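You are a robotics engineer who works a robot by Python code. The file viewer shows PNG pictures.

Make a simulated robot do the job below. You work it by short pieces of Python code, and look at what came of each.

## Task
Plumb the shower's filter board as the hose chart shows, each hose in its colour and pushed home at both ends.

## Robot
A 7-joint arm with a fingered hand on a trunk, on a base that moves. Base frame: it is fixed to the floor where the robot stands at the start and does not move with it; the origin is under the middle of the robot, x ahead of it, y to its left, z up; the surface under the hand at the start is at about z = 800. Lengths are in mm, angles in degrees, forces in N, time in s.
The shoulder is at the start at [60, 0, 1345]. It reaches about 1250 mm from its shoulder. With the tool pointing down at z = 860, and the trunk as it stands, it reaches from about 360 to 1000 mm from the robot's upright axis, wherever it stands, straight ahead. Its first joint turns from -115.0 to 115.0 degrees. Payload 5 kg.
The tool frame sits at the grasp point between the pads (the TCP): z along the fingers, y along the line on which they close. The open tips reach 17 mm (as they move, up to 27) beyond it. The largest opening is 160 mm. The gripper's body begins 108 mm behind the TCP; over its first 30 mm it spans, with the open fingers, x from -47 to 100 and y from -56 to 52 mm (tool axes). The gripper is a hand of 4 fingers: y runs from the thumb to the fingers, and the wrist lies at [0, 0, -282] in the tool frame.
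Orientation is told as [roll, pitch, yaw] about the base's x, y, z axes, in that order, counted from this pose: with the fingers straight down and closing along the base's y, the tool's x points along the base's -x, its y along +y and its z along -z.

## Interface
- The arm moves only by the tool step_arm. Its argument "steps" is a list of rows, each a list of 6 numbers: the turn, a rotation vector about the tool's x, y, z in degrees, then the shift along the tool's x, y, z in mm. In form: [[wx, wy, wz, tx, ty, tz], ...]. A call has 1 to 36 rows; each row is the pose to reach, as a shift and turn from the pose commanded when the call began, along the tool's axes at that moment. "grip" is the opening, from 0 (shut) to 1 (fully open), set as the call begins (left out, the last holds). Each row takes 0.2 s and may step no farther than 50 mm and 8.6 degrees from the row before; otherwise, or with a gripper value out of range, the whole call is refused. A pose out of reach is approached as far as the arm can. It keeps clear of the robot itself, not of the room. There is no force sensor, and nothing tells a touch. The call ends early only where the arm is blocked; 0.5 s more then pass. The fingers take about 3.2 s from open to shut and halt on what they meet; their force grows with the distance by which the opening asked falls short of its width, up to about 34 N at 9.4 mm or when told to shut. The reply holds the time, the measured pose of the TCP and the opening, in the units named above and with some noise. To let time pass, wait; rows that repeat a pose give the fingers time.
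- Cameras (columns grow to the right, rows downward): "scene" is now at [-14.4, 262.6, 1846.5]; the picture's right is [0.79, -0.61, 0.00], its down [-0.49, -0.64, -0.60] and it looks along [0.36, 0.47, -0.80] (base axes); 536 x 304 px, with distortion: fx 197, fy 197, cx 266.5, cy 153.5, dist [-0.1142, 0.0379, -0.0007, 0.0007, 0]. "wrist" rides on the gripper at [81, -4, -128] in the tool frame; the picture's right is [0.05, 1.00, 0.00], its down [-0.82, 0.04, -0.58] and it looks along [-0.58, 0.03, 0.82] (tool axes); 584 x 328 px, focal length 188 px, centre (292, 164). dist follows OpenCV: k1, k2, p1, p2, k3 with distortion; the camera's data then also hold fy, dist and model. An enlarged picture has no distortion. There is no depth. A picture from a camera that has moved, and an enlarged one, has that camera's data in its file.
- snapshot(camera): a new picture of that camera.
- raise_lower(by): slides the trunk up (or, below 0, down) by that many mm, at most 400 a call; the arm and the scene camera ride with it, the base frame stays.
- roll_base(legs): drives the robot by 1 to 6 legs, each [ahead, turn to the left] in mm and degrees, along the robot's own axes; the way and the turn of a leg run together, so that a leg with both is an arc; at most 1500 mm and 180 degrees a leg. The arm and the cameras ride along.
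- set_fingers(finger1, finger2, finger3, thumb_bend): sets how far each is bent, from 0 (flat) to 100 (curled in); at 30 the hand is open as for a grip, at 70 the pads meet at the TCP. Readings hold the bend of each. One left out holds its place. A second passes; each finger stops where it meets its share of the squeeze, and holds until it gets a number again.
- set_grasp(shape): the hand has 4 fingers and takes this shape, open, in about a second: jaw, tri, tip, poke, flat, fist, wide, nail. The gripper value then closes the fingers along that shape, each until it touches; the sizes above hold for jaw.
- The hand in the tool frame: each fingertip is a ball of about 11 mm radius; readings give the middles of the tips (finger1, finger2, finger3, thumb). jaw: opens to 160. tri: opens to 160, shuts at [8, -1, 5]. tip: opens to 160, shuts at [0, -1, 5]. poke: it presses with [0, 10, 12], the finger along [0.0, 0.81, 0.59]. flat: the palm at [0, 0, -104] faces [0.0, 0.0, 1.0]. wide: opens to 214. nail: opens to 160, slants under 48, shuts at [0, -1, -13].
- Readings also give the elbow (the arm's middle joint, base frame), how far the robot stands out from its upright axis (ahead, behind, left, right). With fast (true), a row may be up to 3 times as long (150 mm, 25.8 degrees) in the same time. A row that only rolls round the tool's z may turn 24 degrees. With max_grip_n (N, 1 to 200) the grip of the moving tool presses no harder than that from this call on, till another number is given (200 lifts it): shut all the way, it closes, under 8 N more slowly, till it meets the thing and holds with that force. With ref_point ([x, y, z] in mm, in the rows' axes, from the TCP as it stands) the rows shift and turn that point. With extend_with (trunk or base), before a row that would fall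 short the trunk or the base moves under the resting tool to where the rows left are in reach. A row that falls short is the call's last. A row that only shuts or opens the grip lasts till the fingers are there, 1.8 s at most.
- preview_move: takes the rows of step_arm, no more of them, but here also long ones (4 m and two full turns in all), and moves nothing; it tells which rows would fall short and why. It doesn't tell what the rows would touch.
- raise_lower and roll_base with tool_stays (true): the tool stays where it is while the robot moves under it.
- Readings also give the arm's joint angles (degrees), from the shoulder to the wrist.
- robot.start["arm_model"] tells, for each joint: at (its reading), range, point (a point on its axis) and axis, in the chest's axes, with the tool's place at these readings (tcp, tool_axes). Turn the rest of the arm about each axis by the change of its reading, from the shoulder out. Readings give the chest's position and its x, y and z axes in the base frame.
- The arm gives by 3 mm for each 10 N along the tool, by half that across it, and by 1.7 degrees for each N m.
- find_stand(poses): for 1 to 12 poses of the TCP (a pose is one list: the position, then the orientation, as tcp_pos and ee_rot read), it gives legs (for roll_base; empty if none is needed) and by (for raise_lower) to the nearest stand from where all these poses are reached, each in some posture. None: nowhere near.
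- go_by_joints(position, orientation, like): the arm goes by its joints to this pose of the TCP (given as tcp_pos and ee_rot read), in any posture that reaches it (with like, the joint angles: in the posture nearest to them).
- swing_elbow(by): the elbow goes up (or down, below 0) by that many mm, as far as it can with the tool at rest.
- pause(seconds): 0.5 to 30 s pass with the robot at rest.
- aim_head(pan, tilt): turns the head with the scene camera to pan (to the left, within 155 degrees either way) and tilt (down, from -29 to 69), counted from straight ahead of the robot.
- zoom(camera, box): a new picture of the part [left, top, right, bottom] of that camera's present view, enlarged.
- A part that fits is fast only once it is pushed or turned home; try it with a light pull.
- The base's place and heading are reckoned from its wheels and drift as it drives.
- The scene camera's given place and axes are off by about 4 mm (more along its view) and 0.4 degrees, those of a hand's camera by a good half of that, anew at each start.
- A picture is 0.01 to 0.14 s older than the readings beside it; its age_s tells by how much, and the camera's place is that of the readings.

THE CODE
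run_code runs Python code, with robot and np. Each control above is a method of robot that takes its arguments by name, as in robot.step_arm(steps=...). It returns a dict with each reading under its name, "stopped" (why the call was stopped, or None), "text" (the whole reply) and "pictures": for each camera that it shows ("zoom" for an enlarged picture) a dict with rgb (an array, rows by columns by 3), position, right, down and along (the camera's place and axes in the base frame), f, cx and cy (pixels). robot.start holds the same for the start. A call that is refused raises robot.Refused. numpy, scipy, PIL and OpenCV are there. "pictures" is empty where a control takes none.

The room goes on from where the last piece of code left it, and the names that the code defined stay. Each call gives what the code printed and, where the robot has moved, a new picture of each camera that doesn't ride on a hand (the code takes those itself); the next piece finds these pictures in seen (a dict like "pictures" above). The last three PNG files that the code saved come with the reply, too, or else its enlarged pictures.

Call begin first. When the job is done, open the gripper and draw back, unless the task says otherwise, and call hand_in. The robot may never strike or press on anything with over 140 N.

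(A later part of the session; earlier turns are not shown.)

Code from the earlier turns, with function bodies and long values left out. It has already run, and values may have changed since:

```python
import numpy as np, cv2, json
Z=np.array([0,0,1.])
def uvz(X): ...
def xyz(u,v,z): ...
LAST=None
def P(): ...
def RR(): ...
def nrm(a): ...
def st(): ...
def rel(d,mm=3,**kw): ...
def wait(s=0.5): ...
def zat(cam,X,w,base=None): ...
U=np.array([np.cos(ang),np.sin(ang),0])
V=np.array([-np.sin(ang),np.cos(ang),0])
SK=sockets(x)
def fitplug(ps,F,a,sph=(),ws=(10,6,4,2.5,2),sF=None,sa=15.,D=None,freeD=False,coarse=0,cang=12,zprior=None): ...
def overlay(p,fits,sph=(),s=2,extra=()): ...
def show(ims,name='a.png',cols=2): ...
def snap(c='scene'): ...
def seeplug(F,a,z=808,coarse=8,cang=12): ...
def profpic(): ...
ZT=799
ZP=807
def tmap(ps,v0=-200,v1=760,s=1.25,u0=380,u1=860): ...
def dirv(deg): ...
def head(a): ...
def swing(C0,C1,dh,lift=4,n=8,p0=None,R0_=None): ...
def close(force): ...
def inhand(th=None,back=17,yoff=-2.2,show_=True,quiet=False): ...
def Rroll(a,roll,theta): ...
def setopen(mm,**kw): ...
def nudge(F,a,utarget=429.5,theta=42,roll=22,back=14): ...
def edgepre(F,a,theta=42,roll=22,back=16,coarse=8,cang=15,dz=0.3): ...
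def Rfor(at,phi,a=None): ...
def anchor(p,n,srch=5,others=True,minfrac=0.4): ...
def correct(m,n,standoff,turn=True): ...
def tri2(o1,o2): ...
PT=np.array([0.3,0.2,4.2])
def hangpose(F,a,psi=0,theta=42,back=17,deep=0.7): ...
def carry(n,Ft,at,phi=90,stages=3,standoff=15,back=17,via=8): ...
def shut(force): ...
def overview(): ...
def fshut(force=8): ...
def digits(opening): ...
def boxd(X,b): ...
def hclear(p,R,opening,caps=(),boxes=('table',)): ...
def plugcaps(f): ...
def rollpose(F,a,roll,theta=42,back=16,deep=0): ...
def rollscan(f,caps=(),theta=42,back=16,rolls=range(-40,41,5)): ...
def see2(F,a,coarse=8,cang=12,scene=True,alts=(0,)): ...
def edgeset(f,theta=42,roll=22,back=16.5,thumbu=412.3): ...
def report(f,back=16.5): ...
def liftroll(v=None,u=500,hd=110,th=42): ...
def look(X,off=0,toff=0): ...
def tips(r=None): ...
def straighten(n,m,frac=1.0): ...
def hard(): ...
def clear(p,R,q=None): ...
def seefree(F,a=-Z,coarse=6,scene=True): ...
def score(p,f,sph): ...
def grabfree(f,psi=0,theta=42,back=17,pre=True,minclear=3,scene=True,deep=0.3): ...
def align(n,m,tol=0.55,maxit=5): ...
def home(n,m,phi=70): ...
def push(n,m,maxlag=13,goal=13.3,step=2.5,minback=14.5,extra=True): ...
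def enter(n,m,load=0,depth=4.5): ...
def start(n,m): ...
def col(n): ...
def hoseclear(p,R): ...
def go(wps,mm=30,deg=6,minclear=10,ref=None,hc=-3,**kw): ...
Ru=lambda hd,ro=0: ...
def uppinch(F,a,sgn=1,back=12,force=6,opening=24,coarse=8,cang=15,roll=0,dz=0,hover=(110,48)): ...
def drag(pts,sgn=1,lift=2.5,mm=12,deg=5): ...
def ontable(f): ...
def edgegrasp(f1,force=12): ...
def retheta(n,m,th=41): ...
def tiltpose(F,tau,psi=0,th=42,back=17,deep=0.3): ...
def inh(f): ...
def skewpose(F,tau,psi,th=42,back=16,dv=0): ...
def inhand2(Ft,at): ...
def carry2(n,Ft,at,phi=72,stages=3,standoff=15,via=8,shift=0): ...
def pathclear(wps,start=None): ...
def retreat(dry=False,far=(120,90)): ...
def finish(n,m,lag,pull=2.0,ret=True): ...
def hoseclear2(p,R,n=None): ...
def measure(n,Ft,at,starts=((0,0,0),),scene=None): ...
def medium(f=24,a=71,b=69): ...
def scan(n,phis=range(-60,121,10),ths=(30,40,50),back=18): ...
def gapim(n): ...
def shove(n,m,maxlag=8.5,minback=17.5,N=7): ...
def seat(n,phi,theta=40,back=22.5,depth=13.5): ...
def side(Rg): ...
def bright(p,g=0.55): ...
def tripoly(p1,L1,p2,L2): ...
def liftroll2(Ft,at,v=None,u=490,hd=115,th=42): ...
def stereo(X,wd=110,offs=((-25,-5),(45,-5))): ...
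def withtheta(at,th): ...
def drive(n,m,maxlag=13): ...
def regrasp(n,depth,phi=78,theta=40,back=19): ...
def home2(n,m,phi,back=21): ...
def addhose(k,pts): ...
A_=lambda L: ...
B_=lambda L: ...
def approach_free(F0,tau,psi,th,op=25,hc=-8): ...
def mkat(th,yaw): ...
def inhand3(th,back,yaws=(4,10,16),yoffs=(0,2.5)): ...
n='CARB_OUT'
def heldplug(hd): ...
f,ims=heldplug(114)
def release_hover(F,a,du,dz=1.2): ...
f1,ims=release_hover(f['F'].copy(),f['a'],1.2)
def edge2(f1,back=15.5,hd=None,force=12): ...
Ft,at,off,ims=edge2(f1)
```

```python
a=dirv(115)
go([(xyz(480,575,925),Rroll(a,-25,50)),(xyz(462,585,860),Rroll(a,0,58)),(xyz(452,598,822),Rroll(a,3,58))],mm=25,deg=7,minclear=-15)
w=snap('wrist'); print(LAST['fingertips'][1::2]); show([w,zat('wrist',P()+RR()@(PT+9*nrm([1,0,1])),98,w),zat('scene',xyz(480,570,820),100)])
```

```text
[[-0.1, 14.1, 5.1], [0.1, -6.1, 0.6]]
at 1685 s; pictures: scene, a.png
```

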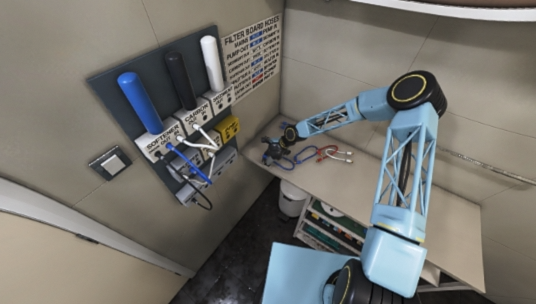

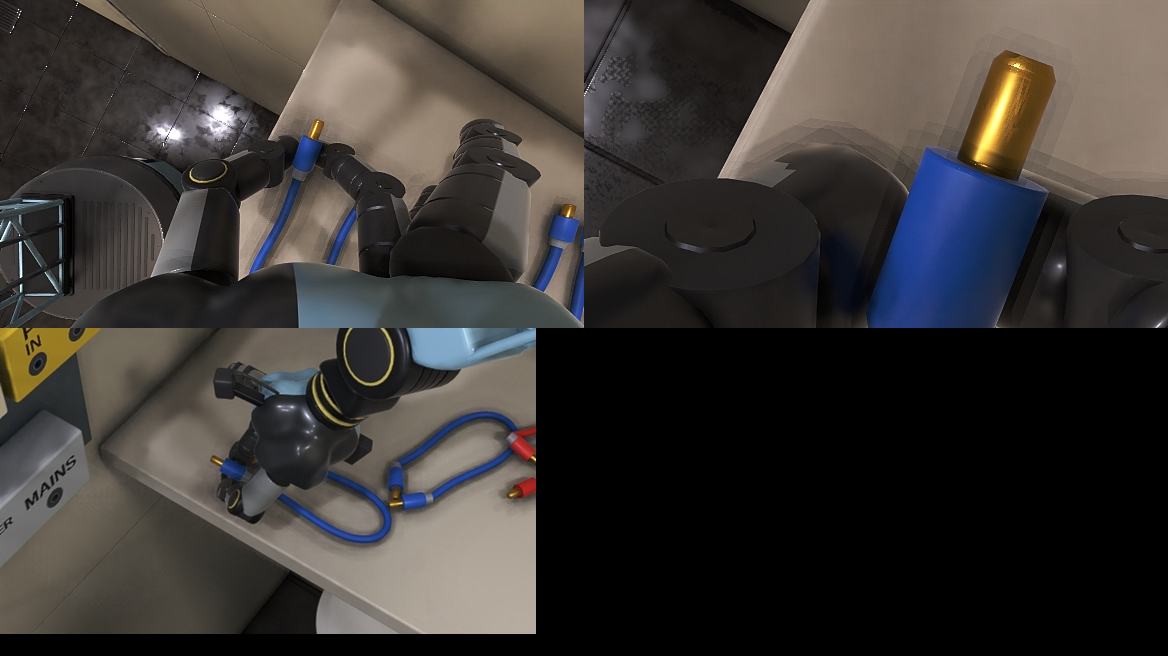

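```python
setopen(30,max_grip_n=8); wait(0.5); rel(Z*60,mm=10)
w=snap('wrist'); s=zat('scene',xyz(480,570,820),100); show([w,tmap(w,v0=440,v1=720,s=2,u0=400,u1=560),s])
```

```text
at 1688 s; pictures: scene, a.png
```

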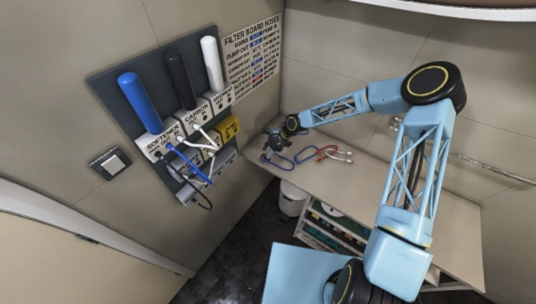

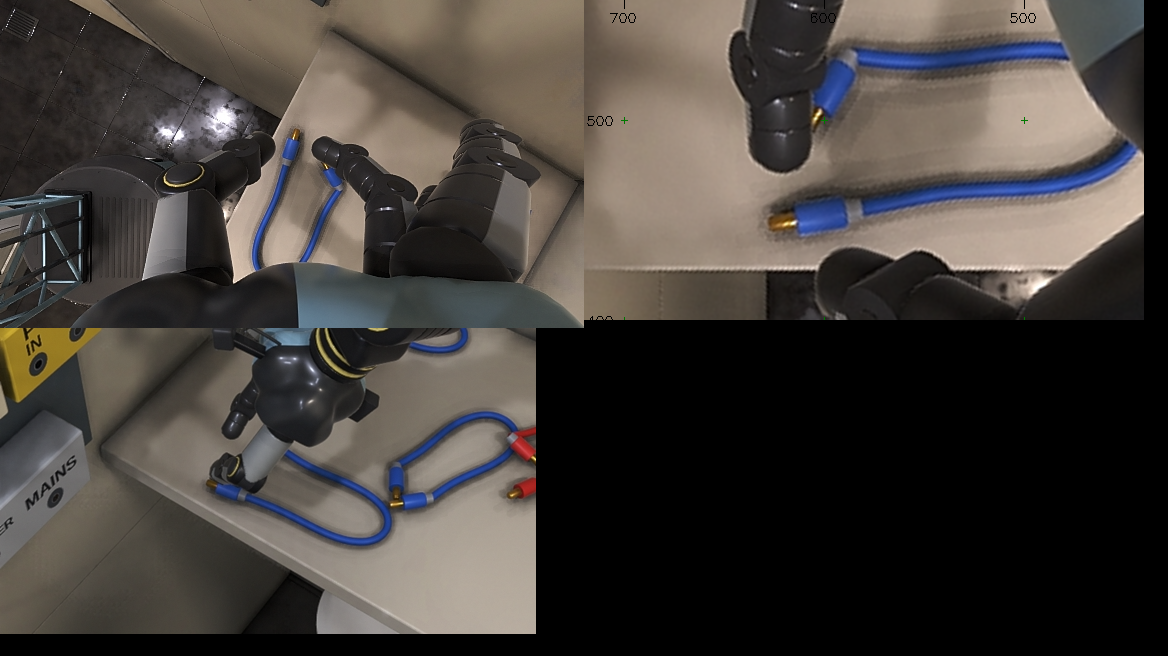

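```python
ims=uppinch(xyz(450,613,ZP),dirv(100),sgn=1,hover=(60,48),dz=1.0)
drag([(440,606,108),(429,618,111)],sgn=1,lift=2.5)
f,ims2=heldplug(111); show(ims+ims2)
```

```text
plug [452.06 613.99 809.5 ] head 99.8 pitch 0.1 sc 0.90
uvz [453.33 601.65 820.03] q [-12.7  53.5  26.2  96.4 -34.7  38.1  72.2] elbow [ 384.92  288.9  1440.5 ] open 23.3 stop None t 1694.4
gap 32.8 [[30.2, 121.8, -13.8], [0.4, 17.3, 6.7], [-30.0, 123.9, -15.2], [0.3, -15.5, 3.6]]
gap 31.7
uvz [427.66 618.33 822.4 ] q [-14.   54.   28.3  96.1 -37.1  39.9  64.6] elbow [ 378.71  304.76 1437.5 ] open 124.3 stop None t 1698.9
[425.93 629.52 809.15] 109.63395907657586 0.7472527472527473 [-0.34  0.94  0.01]
at 1699 s; pictures: scene, a.png
```

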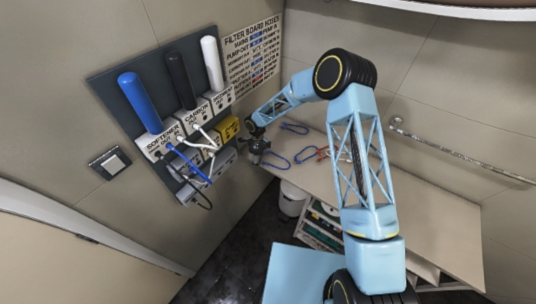

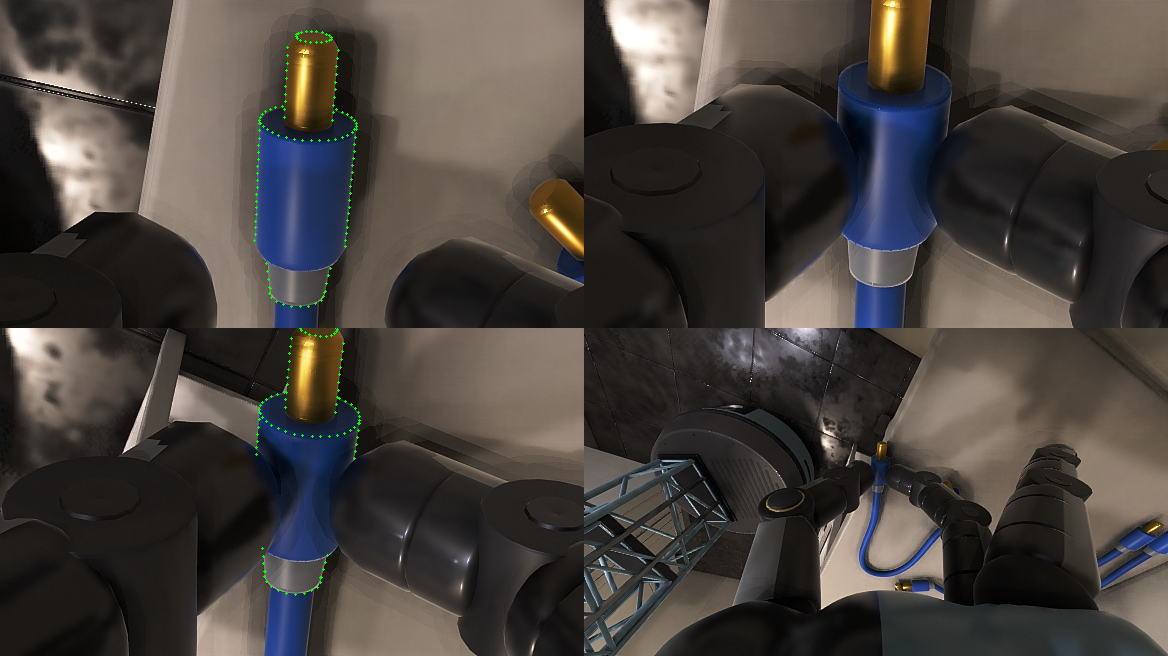

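```python
st()
f1,ims=release_hover(f['F'].copy(),f['a'],-0.8,dz=1.5); show(list(ims)+[snap('wrist')])
```

```text
uvz [428.44 617.34 822.26] q [-14.   54.   28.3  96.2 -37.1  39.9  64.6] elbow [ 378.67  302.41 1435.6 ] open 124.3 stop None t 1699.5
Traceback (most recent call last):
  File "code218", line 2, in <module>
    f1,ims=release_hover(f['F'].copy(),f['a'],-0.8,dz=1.5); show(list(ims)+[snap('wrist')])
           ~~~~~~~~~~~~~^^^^^^^^^^^^^^^^^^^^^^^^^^^^^^^^^^
  File "code212", line 5, in release_hover
    go([(P()+Z*60-V*20,RR()),(pg+s_*70+Z*20,Rg),(pg+s_*45,Rg)],mm=25,deg=8,minclear=3); st()
    ~~^^^^^^^^^^^^^^^^^^^^^^^^^^^^^^^^^^^^^^^^^^^^^^^^^^^^^^^^^^^^^^^^^^^^^^^^^^^^^^^^
  File "code114", line 18, in go
    return _go(wps,mm,deg,minclear,ref,**kw)
Exception: clearance (-6.1, 'row2', 22) q [  3.1   52.8   27.19 123.2  -44.1  -30.81  48.25] e 8.276557456904295e-06
at 1703 s; pictures: scene
```

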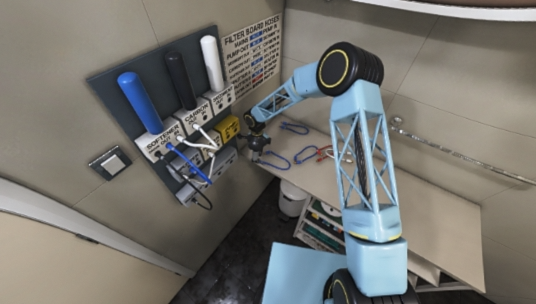

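```python
F=f['F'].copy()-U*0.8; F[2]=ZP; a=nrm(f['a']*[1,1,0]); pg,Rg,s_=rollpose(F,a,22)
go([(P()-V*25+Z*5,RR()),(pg+s_*45,Rg)],mm=20,deg=7,minclear=3); st()
f1,ims=see2(F,a); show(list(ims)+[snap('wrist')])
def release_hover(F,a,du,dz=1.2):
    rel(U*du-Z*dz,mm=2); F=F+U*du; F[2]=ZP; a=nrm(a*[1,1,0])
    setopen(24,max_grip_n=8); rel(Z*30,mm=8)
    pg,Rg,s_=rollpose(F,a,22)
    go([(P()-V*30+Z*10,RR()),(pg+s_*50-V*15,Rg),(pg+s_*45,Rg)],mm=25,deg=8,minclear=3); st()
    f1,ims=see2(F,a); return f1,ims
```

```text
uvz [413.99 603.99 850.9 ] q [ -1.   51.1  22.2 123.5 -46.8 -33.9  53.4] elbow [ 422.92  214.22 1455.9 ] open 23.8 stop None t 1705.4
plug [430.02 630.32 807.83] head 105.8 pitch 0.1 135 138
at 1706 s; pictures: scene, a.png
```

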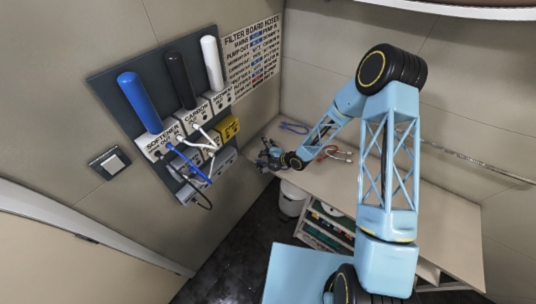

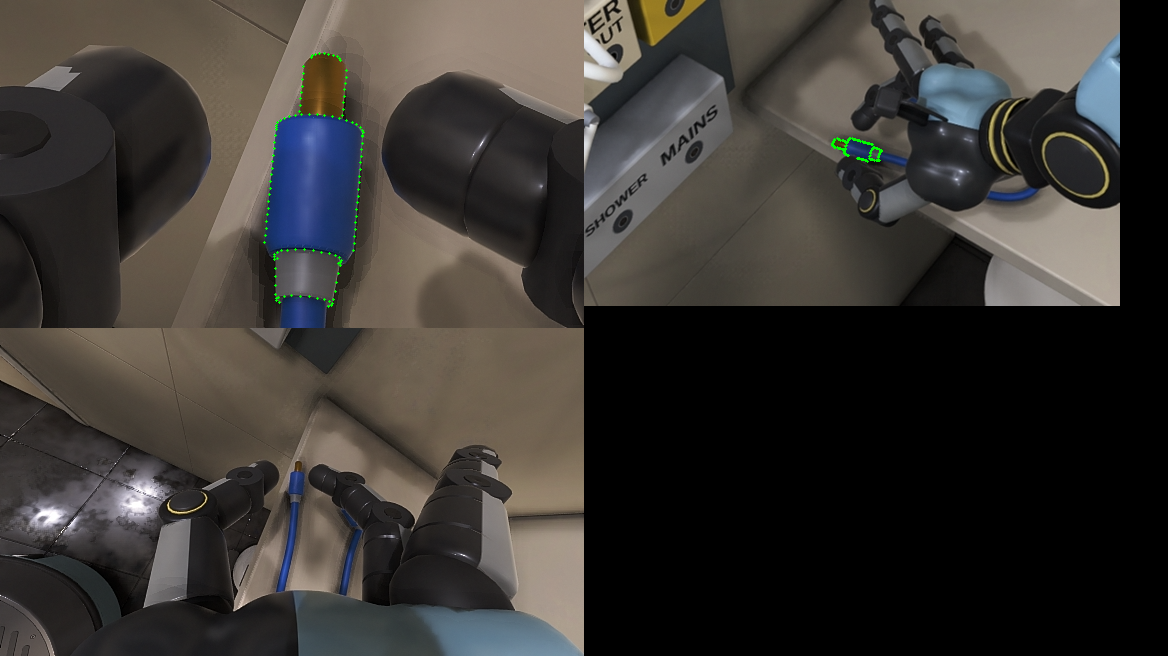

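```python
f2,ims=edgeset(ontable(f1),back=15,thumbu=413)
f2,ims=see2(f2['F'],f2['a'],coarse=4,scene=False); Ft,at,b,off=inh(f2); report(ontable(f2)); st(); show(list(ims)+[snap('wrist')])
```

```text
shift 4.098048158598549
plug [426.94 628.42 807.41] head 107.5 pitch 0.2 127 133
plug [427.05 628.63 807.04] head 107.6 pitch 0.4 67 69
  rel: theta 43.0 yaw -1.7 back 15.3 off [ 0.32  3.05 -0.17]
theta 43.0 yaw -1.7 back 15.3 off [ 0.28  3.05 -0.14] hand clear (np.float64(-1.630342583371862), 12)
uvz [428.88 609.73 807.78] q [ -4.2  55.7  19.  121.  -40.7 -37.4  50.7] elbow [ 431.56  243.31 1421.8 ] open 21.0 stop None t 1713.6
at 1714 s; pictures: scene, a.png
```

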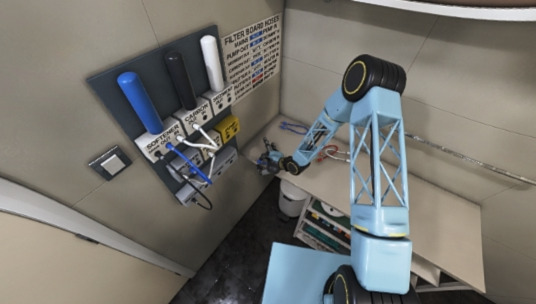

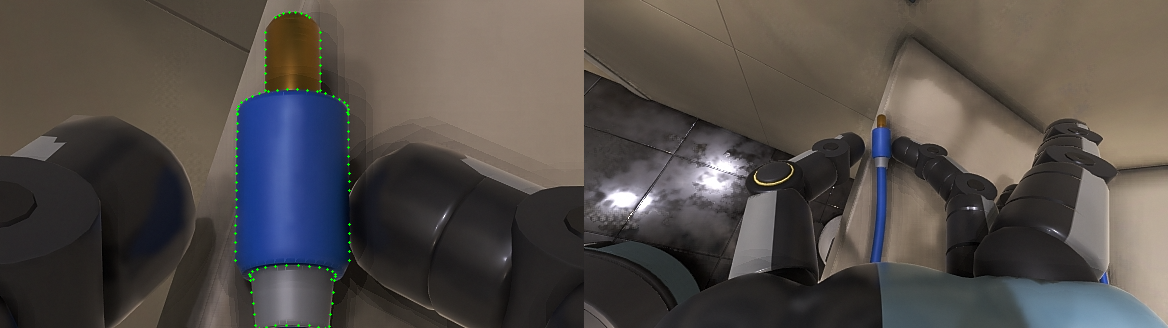

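```python
rel(RR()[:,1]*1.0,mm=1); shut(12); rel(Z*8,mm=3)
Ft,at,im0,sc=inhand3(43,15,yaws=(-2,3)); print(LAST['fingertips']); show([im0,snap('wrist')])
```

```text
opening 8.3 gap 33.5 [[29.6, 119.7, -9.7], [0.7, 17.0, 7.3], [-29.5, 115.3, -5.6], [0.2, -16.5, 3.9]]
  rel: theta 44.2 yaw -2.2 back 15.9 off [-0.38  1.6   0.46]
   sc 0.90
[[29.9, 120.0, -11.2], [0.7, 17.0, 7.3], [-29.5, 115.3, -5.6], [0.2, -16.5, 3.9]]
at 1718 s; pictures: scene, a.png
```

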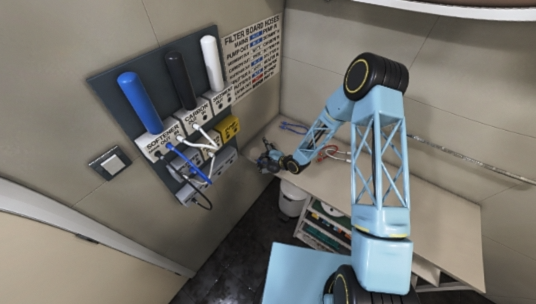

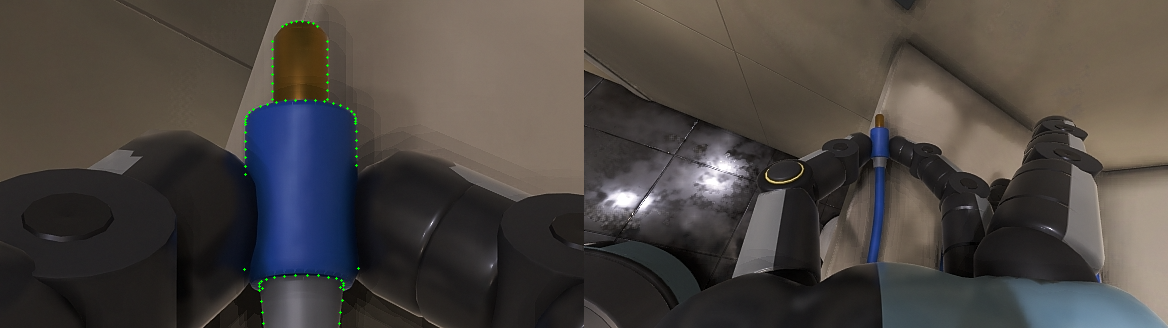

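```python
def liftroll3(v=580,hd=115,u=480,th=42):
    a=dirv(hd); v0=P()@V
    go([(xyz(455,(v0+v)/2,848),Rroll(a,5,th)),(xyz(u-10,v,900),Rroll(a,-28,th)),(xyz(u,v,945),Rroll(a,-65,th)),(xyz(u,v,990),Rroll(a,-88,th)),(xyz(u,v,1070),Rroll(a,-88,th))],mm=28,deg=8,minclear=-15)
t0=LAST['clock']; liftroll3(); print(LAST['clock']-t0); st(); print(LAST['fingertips'])
Ft,at,im,sc=inhand3(50,15.5,yaws=(-2,))
show([im,zat('scene',xyz(480,550,980),150),snap('wrist')])
```

```text
5.800000000000182
uvz [ 479.59  578.99 1069.2 ] q [22.  79.7 62.8 73.6 18.  87.2 66.1] elbow [ 548.75   81.72 1240.  ] open 124.8 stop None t 1723.9
[[29.9, 120.0, -11.2], [0.7, 17.0, 7.3], [-29.5, 115.3, -5.6], [0.5, -15.6, 3.4]]
  rel: theta 47.6 yaw -6.6 back 15.7 off [ 1.71  2.33 -1.47]
   sc 0.90
at 1728 s; pictures: scene, a.png
```

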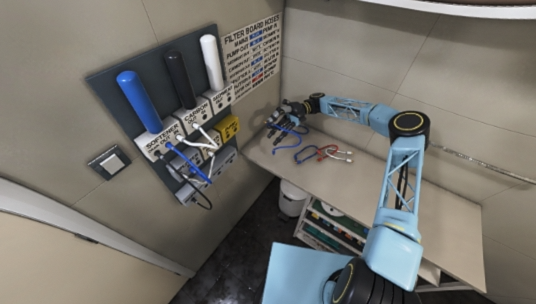

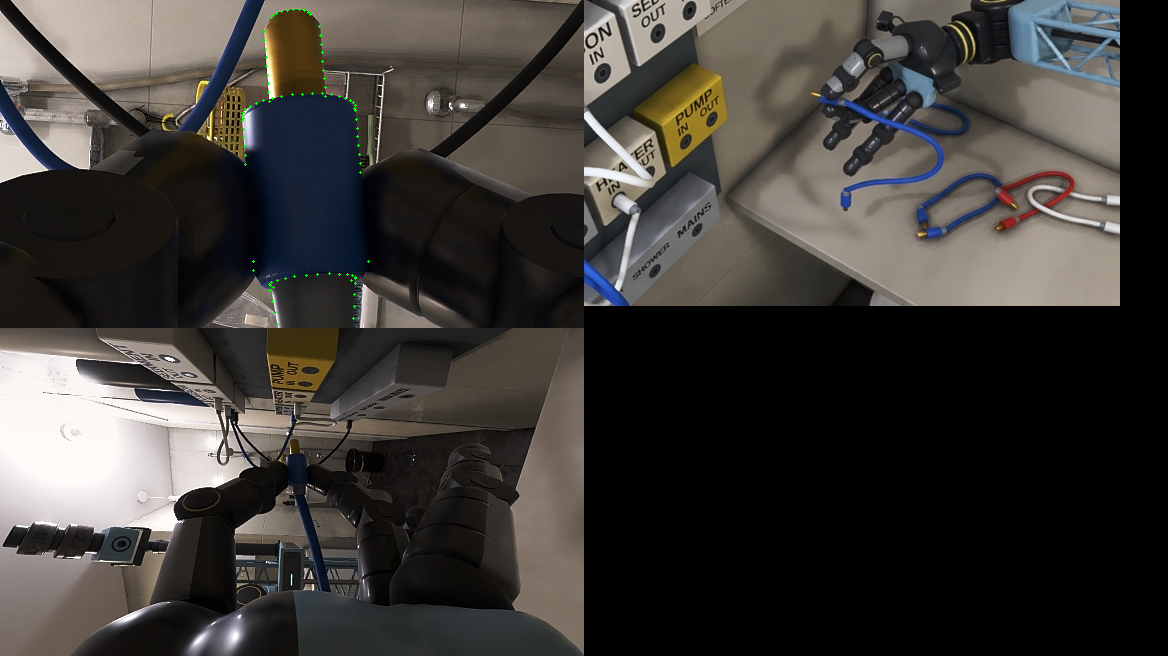

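```python
n='SPL_B'
for ph in (40,50,60,70,80,90,100,110):
    Rg=Rfor(at,ph); p=SK[n]+V*8-Rg@(Ft+14*at); print(ph,clear(p,Rg),hoseclear(p,Rg))
scan(n,range(30,120,10),(33,40),back=18)
```

```text
40 (4.3, 'row2', 13) (-6.6, 'w1', 5, 8)
50 (4.3, 'row2', 13) (-7.9, 'w1', 5, 8)
60 (4.3, 'row2', 13) (-8.0, 'w1', 5, 8)
70 (4.3, 'row2', 13) (-6.5, 'w1', 4, 8)
80 (4.3, 'row2', 13) (-3.9, 'w1', 4, 8)
90 (4.3, 'row2', 13) (-0.3, 'w1', 4, 8)
100 (4.3, 'row2', 13) (4.3, 'w1', 4, 8)
110 (4.3, 'row2', 13) (7.7, 'w1', 3, 19)
33 30:(2 row2|-11 w1) 40:(2 row2|-14 w1) 50:(2 row2|-15 w1) 60:(2 row2|-14 w1) 70:(2 row2|-12 w1) 80:(2 row2|-8 w1) 90:(2 row2|-3 w1) 100:(2 row2|3 w1) 110:(2 row2|9 w1)
40 30:(3 row2|-11 w1) 40:(3 row2|-14 w1) 50:(3 row2|-16 w1) 60:(3 row2|-15 w1) 70:(3 row2|-13 w1) 80:(2 row3|-9 w1) 90:(2 row3|-5 w1) 100:(2 row3|1 w1) 110:(2 row3|4 w1)
at 1728 s; pictures: none, as the robot has not moved
```

```python
tipt=Ft+14*at; R90=Rfor(at,90); Rg=Rfor(at,98)
go([(xyz(380,600,1070)-R90@tipt,R90),(SK[n]-V*75+U*25-Rg@tipt,Rg),(SK[n]-V*40-Rg@tipt,Rg),(SK[n]-V*14-Rg@tipt,Rg)],mm=16,deg=5,minclear=3); st()
m=measure(n,Ft,at); d=(PT-m['Ft'])@m['at']; print(m['Ft']+d*m['at']-PT); show(m['ims']+[snap('wrist')])
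```

```text
uvz [ 146.81  653.97 1054.9 ] q [ 23.6  88.2  72.4 120.9  39.3  23.7  51.3] elbow [ 554.42   68.35 1179.  ] open 125.3 stop None t 1736.5
tip [  5.65 -13.81   0.38] tilt u -3.1 z -1.6 sc 0.41/-1.00 Ft [17.19  0.77  6.68] th 44.7 NO-WRING 
[ 7.38  1.63 -7.13]
at 1737 s; pictures: scene, a.png
```

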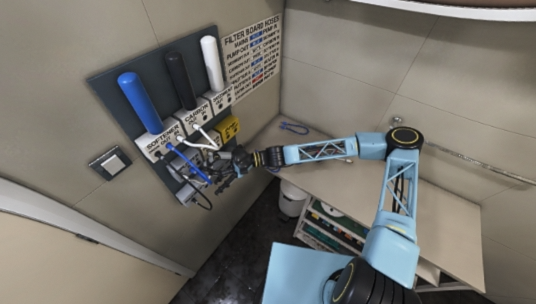

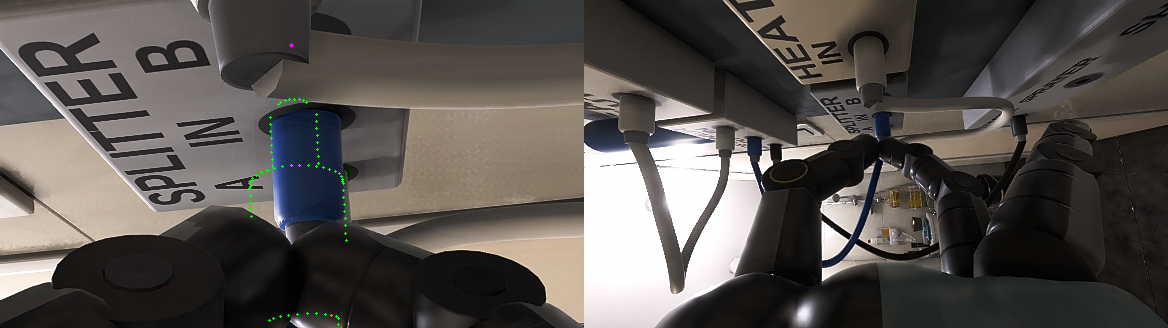

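```python
print(LAST['fingertips'])
go([(P()-V*70,None),(P()-V*110+U*60+Z*60,None)],mm=15,minclear=3)
look(xyz(400,560,700)); s=snap('scene'); z1=zat('scene',xyz(480,560,800),130); z2=zat('scene',xyz(330,560,0),110); show([s,z1,z2,snap('wrist')])
```

```text
[[29.9, 125.6, -16.4], [0.7, 7.8, 4.2], [-29.9, 125.9, -16.0], [0.4, -9.5, 2.3]]
at 1741 s; pictures: scene, a.png
```

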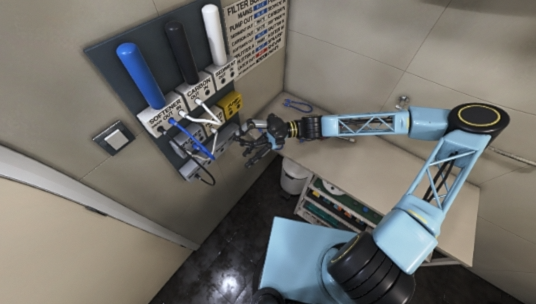

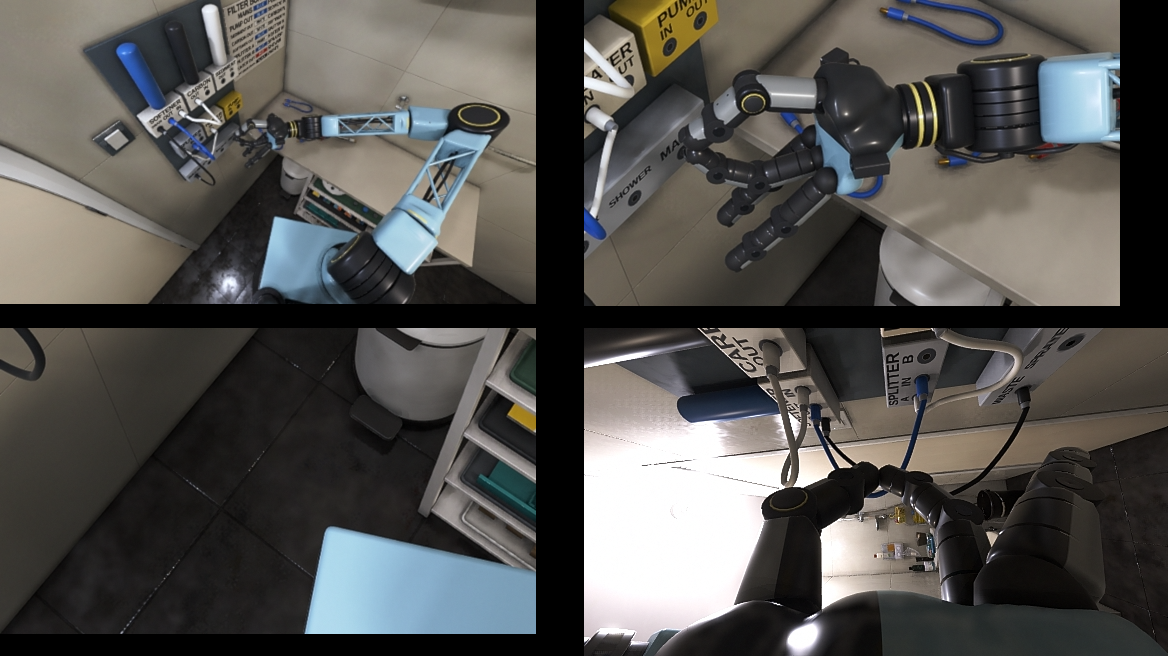

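```python
setopen(24,max_grip_n=8)
go([(xyz(330,480,1170),Rroll(dirv(110),-40,60))],mm=30,deg=7)
w,s=overview(); look(xyz(480,560,800)); s2=zat('scene',xyz(480,560,800),80); show([tmap(s,v0=100),s2],cols=1)
```

```text
at 1751 s; pictures: scene, a.png
```

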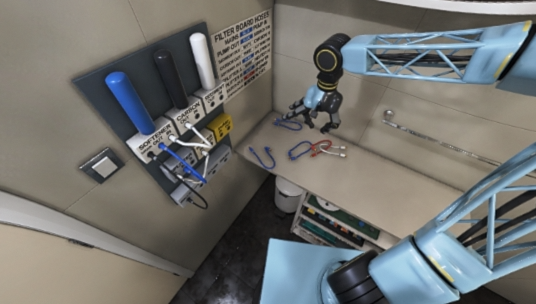

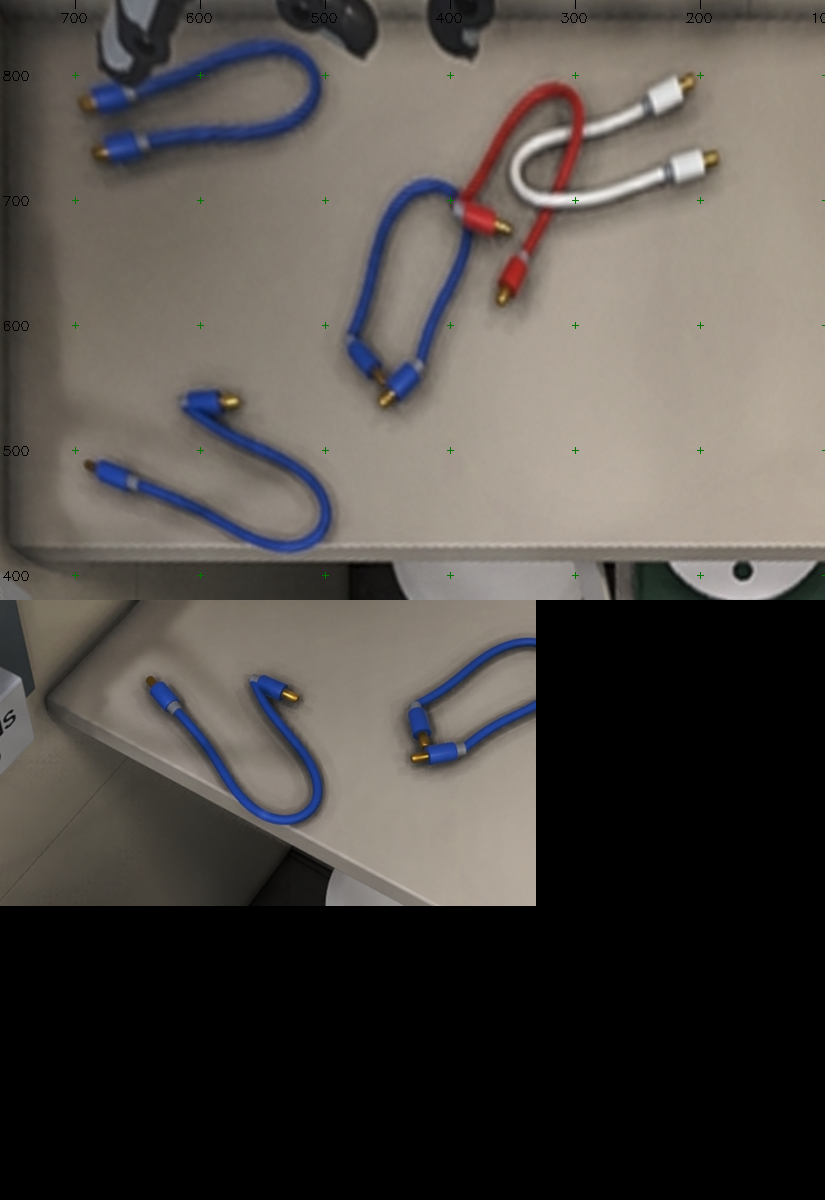

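```python
ims=uppinch(xyz(484,681,ZP),dirv(68),sgn=-1,hover=(90,48),dz=1.0)
drag([(505,660,85),(515,640,110),(480,630,122),(450,625,118)],sgn=-1,lift=2.5)
f,ims2=heldplug(118); show(ims+ims2+[zat('scene',xyz(480,580,800),100)])
```

```text
Traceback (most recent call last):
  File "code227", line 1, in <module>
    ims=uppinch(xyz(484,681,ZP),dirv(68),sgn=-1,hover=(90,48),dz=1.0)
  File "code116", line 6, in uppinch
    go([(c+Z*hh,Rg) for hh in hover],mm=35,deg=7,minclear=5)
    ~~^^^^^^^^^^^^^^^^^^^^^^^^^^^^^^^^^^^^^^^^^^^^^^^^^^^^^^
  File "code114", line 18, in go
    return _go(wps,mm,deg,minclear,ref,**kw)
Exception: clearance (-14.5, 'board', 15) q [  2.72  73.62  64.58  83.68 -69.41  67.78 -60.86] e 9.647310261813046e-06
at 1751 s; pictures: scene
```

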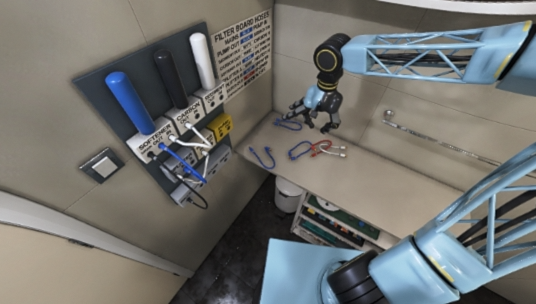

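```python
def tpinch(F,a,theta=70,back=12,force=6,opening=24,dz=1.0,hover=(80,45),coarse=8,cang=15,hd=None):
    a=nrm([a[0],a[1],0]); ah=a if hd is None else dirv(hd); Rg=Rroll(ah,0,theta); c=np.array(F)-back*a; c[2]=ZP; ref=np.array([0,0,5.])
    setopen(opening,max_grip_n=force)
    go([(c+Z*hh-Rg@ref,Rg) for hh in hover],mm=35,deg=7,minclear=5)
    f,p,w,sph=seeplug(F,a,z=ZP,coarse=coarse,cang=cang); sc=score(p,f,sph); print('plug',uvz(f['F']),'head %.1f pitch %.1f sc %.2f'%(head(f['a']),np.degrees(np.arcsin(f['a'][2])),sc))
    im=overlay(p,[f],sph,s=1)
    if sc<0.6: show([im,w]); raise Exception('bad fit')
    o,d=p['position'],f['F']-p['position']; Fz=o+d*(ZP-o[2])/d[2]
    a=nrm(f['a']*[1,1,0]); ah=a if hd is None else dirv(hd); Rg=Rroll(ah,0,theta); c=Fz-back*a; c[2]=ZT+14+dz; c=c-Rg@ref
    go([(c+Z*15,Rg)],minclear=-5); go([(c,Rg)],mm=4,minclear=-15); st()
    g=fshut(force); w=snap('wrist')
    return [im,zat('wrist',P()+RR()@np.array([0,0,9]),98,w)]
def tdrag(pts,theta=70,lift=2.5,mm=12,deg=5):
    T=np.array(LAST['fingertips']); ref=np.array([0,(T[1,1]+T[3,1])/2+0.8,5]); z=(P()+RR()@ref)[2]+lift
    wps=[(P()+Z*lift,RR())]+[(xyz(u,v,z)-Rroll(dirv(hd),0,theta)@ref,Rroll(dirv(hd),0,theta)) for u,v,hd in pts]
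    go(wps,mm=mm,deg=deg,minclear=-8); T=np.array(LAST['fingertips']); print('gap %.1f'%(T[1,1]-T[3,1])); st()
def heldplug(hd):
    w=snap('wrist'); p=zat('wrist',P()+RR()@np.array([0,0,9]),110,w); sph=tips(); T=np.array(LAST['fingertips'])
    a=dirv(hd); f=fitplug([p],P()+RR()@np.array([0,(T[1,1]+T[3,1])/2+0.6,5])-6*Z+11*a,a,sph,coarse=4,cang=6); print(uvz(f['F']),head(f['a']),score(p,f,sph),uvz(f['a']))
    return f,[overlay(p,[f],sph,s=1),w]
ims=tpinch(xyz(484,681,ZP),dirv(68),theta=68)
tdrag([(505,660,85),(520,635,110),(485,615,122),(450,615,118)],theta=68)
f,ims2=heldplug(118); show(ims+ims2+[zat('scene',xyz(480,580,800),100)])
```

```text
plug [481.98 676.35 807.  ] head 68.4 pitch -0.0 sc 0.91
uvz [474.69 666.27 818.6 ] q [-13.2  52.3  23.7 102.2 -59.3  13.  126.9] elbow [ 377.86  291.19 1452.  ] open 22.8 stop None t 1758.0
gap 31.8 [[30.4, 121.2, -12.1], [-0.1, 9.2, 3.5], [-30.0, 125.5, -14.9], [0.2, -22.6, 3.5]]
gap 27.7
uvz [461.22 615.1  823.2 ] q [ 15.1  68.3  56.5 101.  -58.3  34.5  59.9] elbow [ 518.8   130.55 1340.5 ] open 129.9 stop None t 1765.0
[452.82 624.24 808.26] 112.48064203346773 0.8888888888888888 [-0.38  0.92 -0.  ]
at 1766 s; pictures: scene, a.png
```

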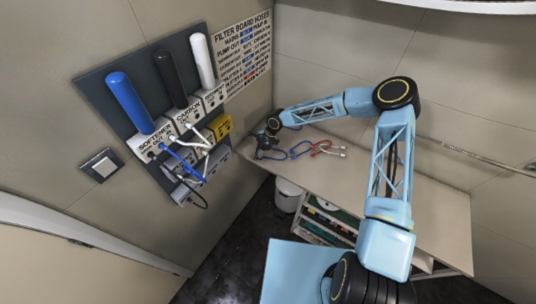

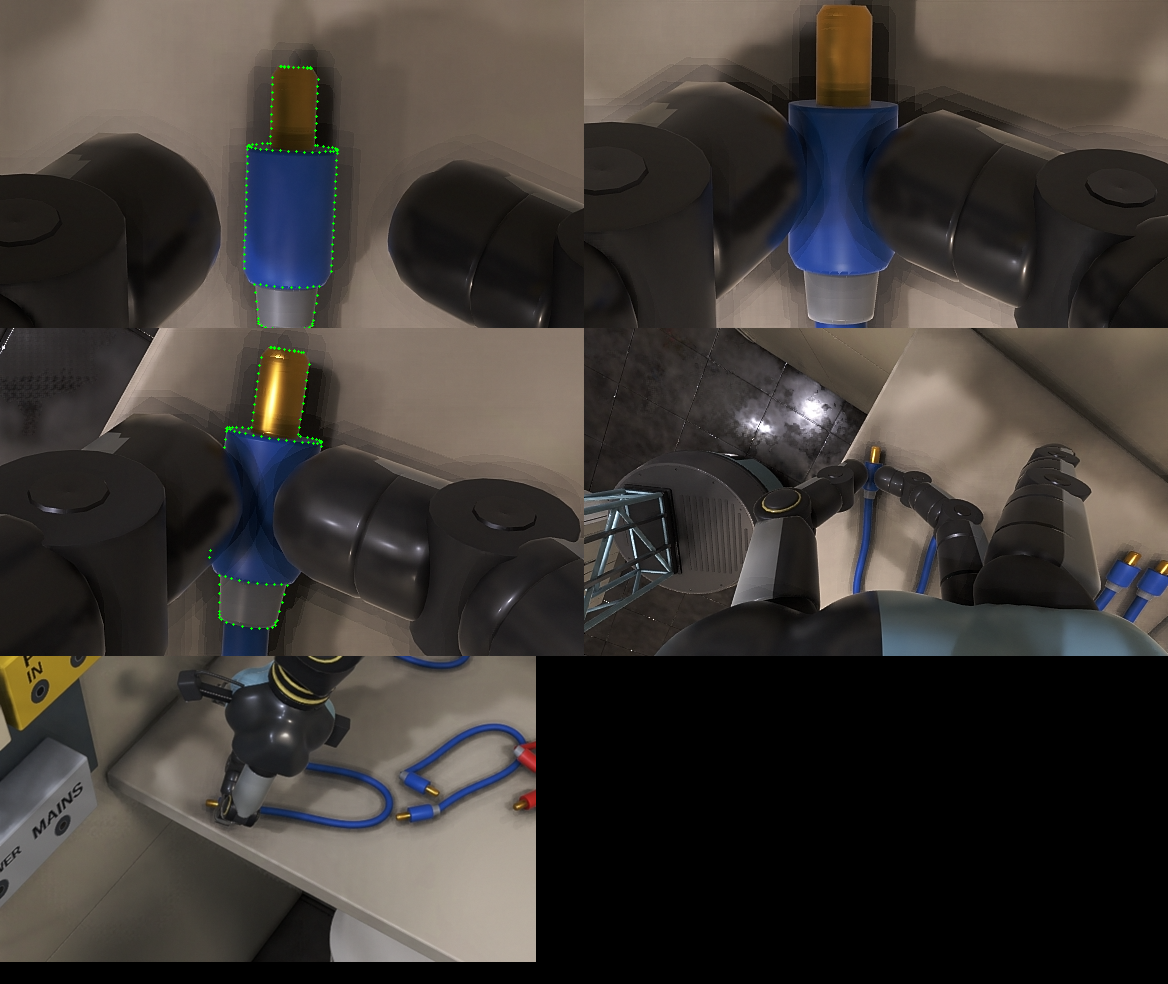

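```python
setopen(24,max_grip_n=6); rel(Z*25,mm=8)
ims=tpinch(xyz(452.8,624,ZP),dirv(112),theta=68,hover=(45,),dz=1.3)
tdrag([(440,622,114),(426.5,630,114)],theta=68,lift=1.5)
f,ims2=heldplug(114); show(ims+ims2)
```

```text
plug [452.04 624.43 808.34] head 114.1 pitch -0.0 sc 0.93
uvz [456.62 613.   820.8 ] q [ 13.8  66.3  54.1 102.5 -58.9  31.7  65.9] elbow [ 505.56  142.32 1350.9 ] open 26.5 stop None t 1776.8
gap 31.5 [[29.9, 124.2, -13.8], [0.0, 9.3, 3.0], [-30.0, 125.5, -14.9], [0.2, -22.2, 5.1]]
gap 27.4
uvz [432.76 631.61 822.1 ] q [ 11.6  66.1  54.3 102.8 -60.1  31.1  69.3] elbow [ 502.35  157.37 1350.9 ] open 135.1 stop None t 1781.6
[424.45 640.16 808.43] 114.94418878635207 0.898876404494382 [-0.42  0.91  0.  ]
at 1782 s; pictures: scene, a.png
```

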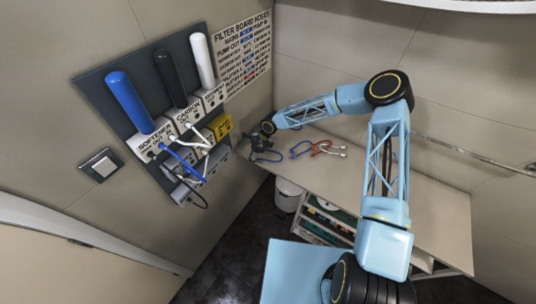

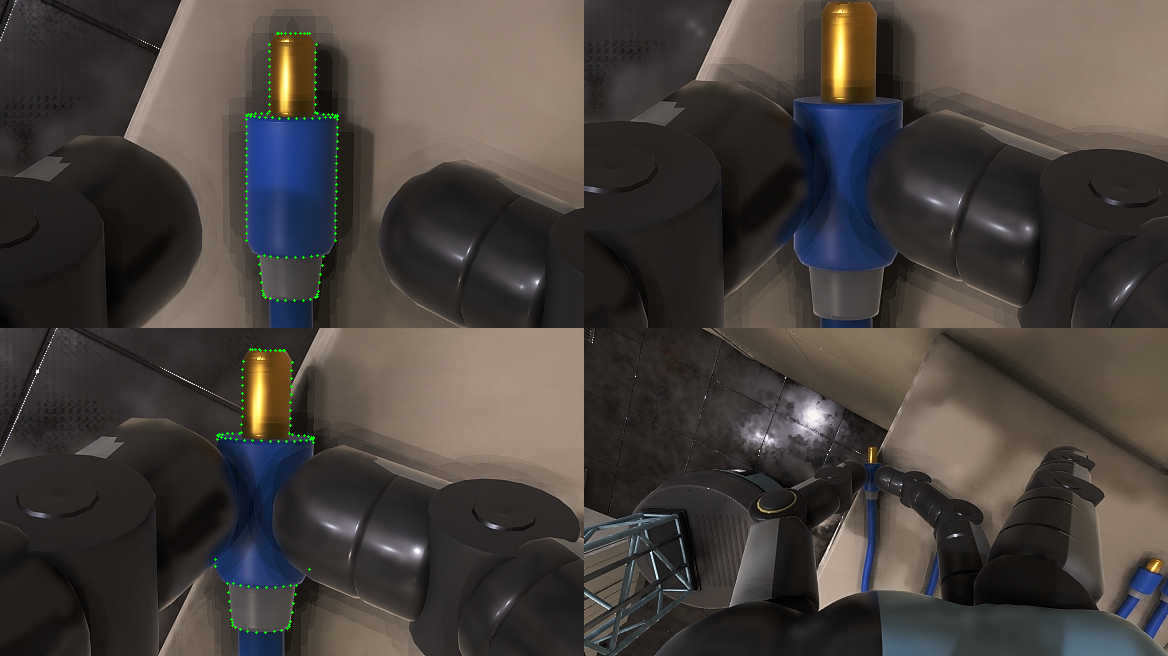

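```python
f1,ims=release_hover(f['F'].copy(),f['a'],0.0,dz=0.5)
def edge2(f1,back=15.5,hd=None,force=9,bias=1.0):
    f1=ontable(f1); a1=nrm(f1['a']*[1,1,0]); c=f1['F']-back*a1; a=a1 if hd is None else dirv(hd); c[2]=ZP+0.3
    pg,Rg,s_=rollpose(c+back*a,a,22,42,back); pg=pg+s_*bias; y0=np.cross(a,Z); tu=(pg+Rg@np.array([0,-19.5,4]))@U; print('thumb u %.1f'%tu)
    if tu>415.5: raise Exception('too far inboard')
    setopen(26,max_grip_n=8); pg=pg-y0*np.clip(tu-412.5,0,2)
    go([(pg+s_*22,Rg)],minclear=-20); go([(pg,Rg)],mm=4,minclear=-20)
    f2,ims=see2(f1['F'],f1['a'],coarse=6,scene=False); Ft,at,b,off=inh(f2); report(ontable(f2))
    if np.hypot(off[0],off[2])>2.8: show(list(ims)); raise Exception('off')
    fshut(force); rel(Z*6,mm=3); Ft,at,im0,sc=inhand3(np.degrees(np.arctan2(at[0],at[2])),b,yaws=(np.degrees(np.arcsin(at[1])),))
    d=(PT-Ft)@at; off=Ft+d*at-PT
    return Ft,at,np.hypot(off[0],off[2]),[ims[0],im0]
Ft,at,off,ims2=edge2(f1); show(list(ims)+ims2)
```

```text
uvz [417.01 616.74 852.5 ] q [  2.1  52.9  25.7 119.5 -59.3 -28.8  60. ] elbow [ 439.12  198.87 1444.1 ] open 23.6 stop None t 1787.5
plug [424.96 640.12 807.87] head 116.2 pitch 0.1 137 144
thumb u 415.5
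plug [424.68 640.23 808.78] head 115.9 pitch -0.2 73 78
  rel: theta 41.7 yaw 0.3 back 14.4 off [-0.74  1.74  0.65]
theta 41.7 yaw 0.3 back 15.2 off [-2.2   1.83  1.95] hand clear (np.float64(0.9211635529684212), 0)
gap 35.1 [[29.9, 124.2, -13.8], [0.1, 18.8, 5.7], [-30.0, 125.5, -14.9], [-0.2, -16.3, 3.9]]
  rel: theta 43.0 yaw -1.3 back 14.9 off [-1.67  2.96  1.65]
   sc 0.90
at 1795 s; pictures: scene, a.png
```

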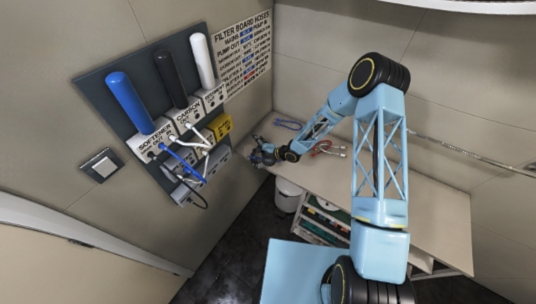

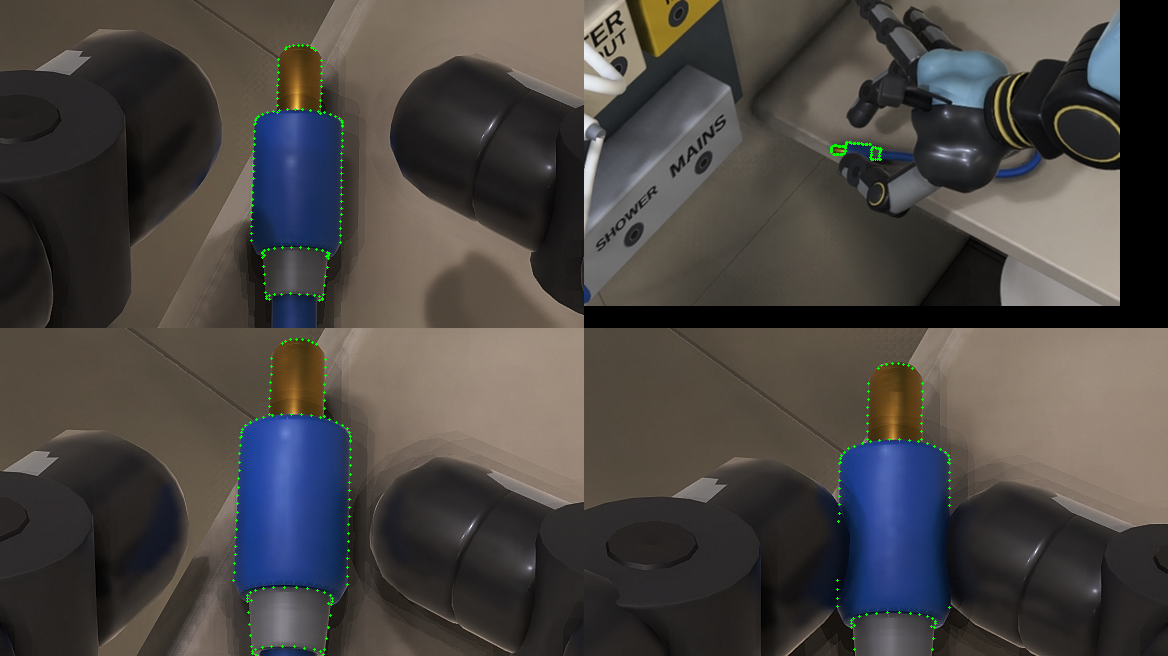

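```python
def liftroll3(v=610,hd=110,u=550,th=42,r=-72):
    a=dirv(hd); v0=P()@V
    go([(xyz(470,(v0+v)/2,848),Rroll(a,5,th)),(xyz(u-25,v,900),Rroll(a,-28,th)),(xyz(u,v,945),Rroll(a,-62,th)),(xyz(u,v,990),Rroll(a,r,th)),(xyz(u,v,1050),Rroll(a,r,th))],mm=28,deg=8,minclear=-15)
def quick(Ft,at):
    w=snap('wrist'); p=zat('wrist',P()+RR()@(PT+9*nrm([1,0,1])),98,w); sph=tips()
    f=fitplug([p],P()+RR()@Ft,RR()@at,sph,ws=(7,5,3,2),sF=3,sa=8); sc=score(p,f,sph)
    if sc<0.6: f=fitplug([p],P()+RR()@Ft,RR()@at,sph,ws=(6,4,2.5,2),coarse=3,cang=8,sF=3,sa=10); sc=score(p,f,sph)
    Ft=RR().T@(f['F']-P()); at=RR().T@f['a']; d=(PT-Ft)@at; off=Ft+d*at-PT; th=np.arctan2(at[0],at[2]); deep=off@np.array([-np.cos(th),0,np.sin(th)])
    T=np.array(LAST['fingertips']); print('t %.1f theta %.1f yaw %.1f back %.1f deep %.2f y %.1f gap %.1f sc %.2f'%(LAST['clock'],np.degrees(th),np.degrees(np.arcsin(at[1])),-d,deep,off[1],T[1,1]-T[3,1],sc))
    return Ft,at,deep,sc,overlay(p,[f],sph,s=1)
t0=LAST['clock']; liftroll3(); print(LAST['clock']-t0)
Ft,at,dp,sc,im=quick(Ft,at); wait(2); Ft,at,dp,sc,im2=quick(Ft,at); wait(2); Ft,at,dp,sc,im2=quick(Ft,at)
show([im,im2,snap('wrist')])
```

```text
5.900000000000091
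t 1801.2 theta 53.0 yaw -5.8 back 14.2 deep 2.93 y 3.6 gap 34.5 sc 0.91
t 1805.4 theta 53.2 yaw -5.9 back 14.2 deep 3.05 y 3.6 gap 34.5 sc 0.88
t 1807.9 theta 53.3 yaw -5.8 back 14.2 deep 3.07 y 3.6 gap 34.5 sc 0.91
at 1808 s; pictures: scene, a.png
```

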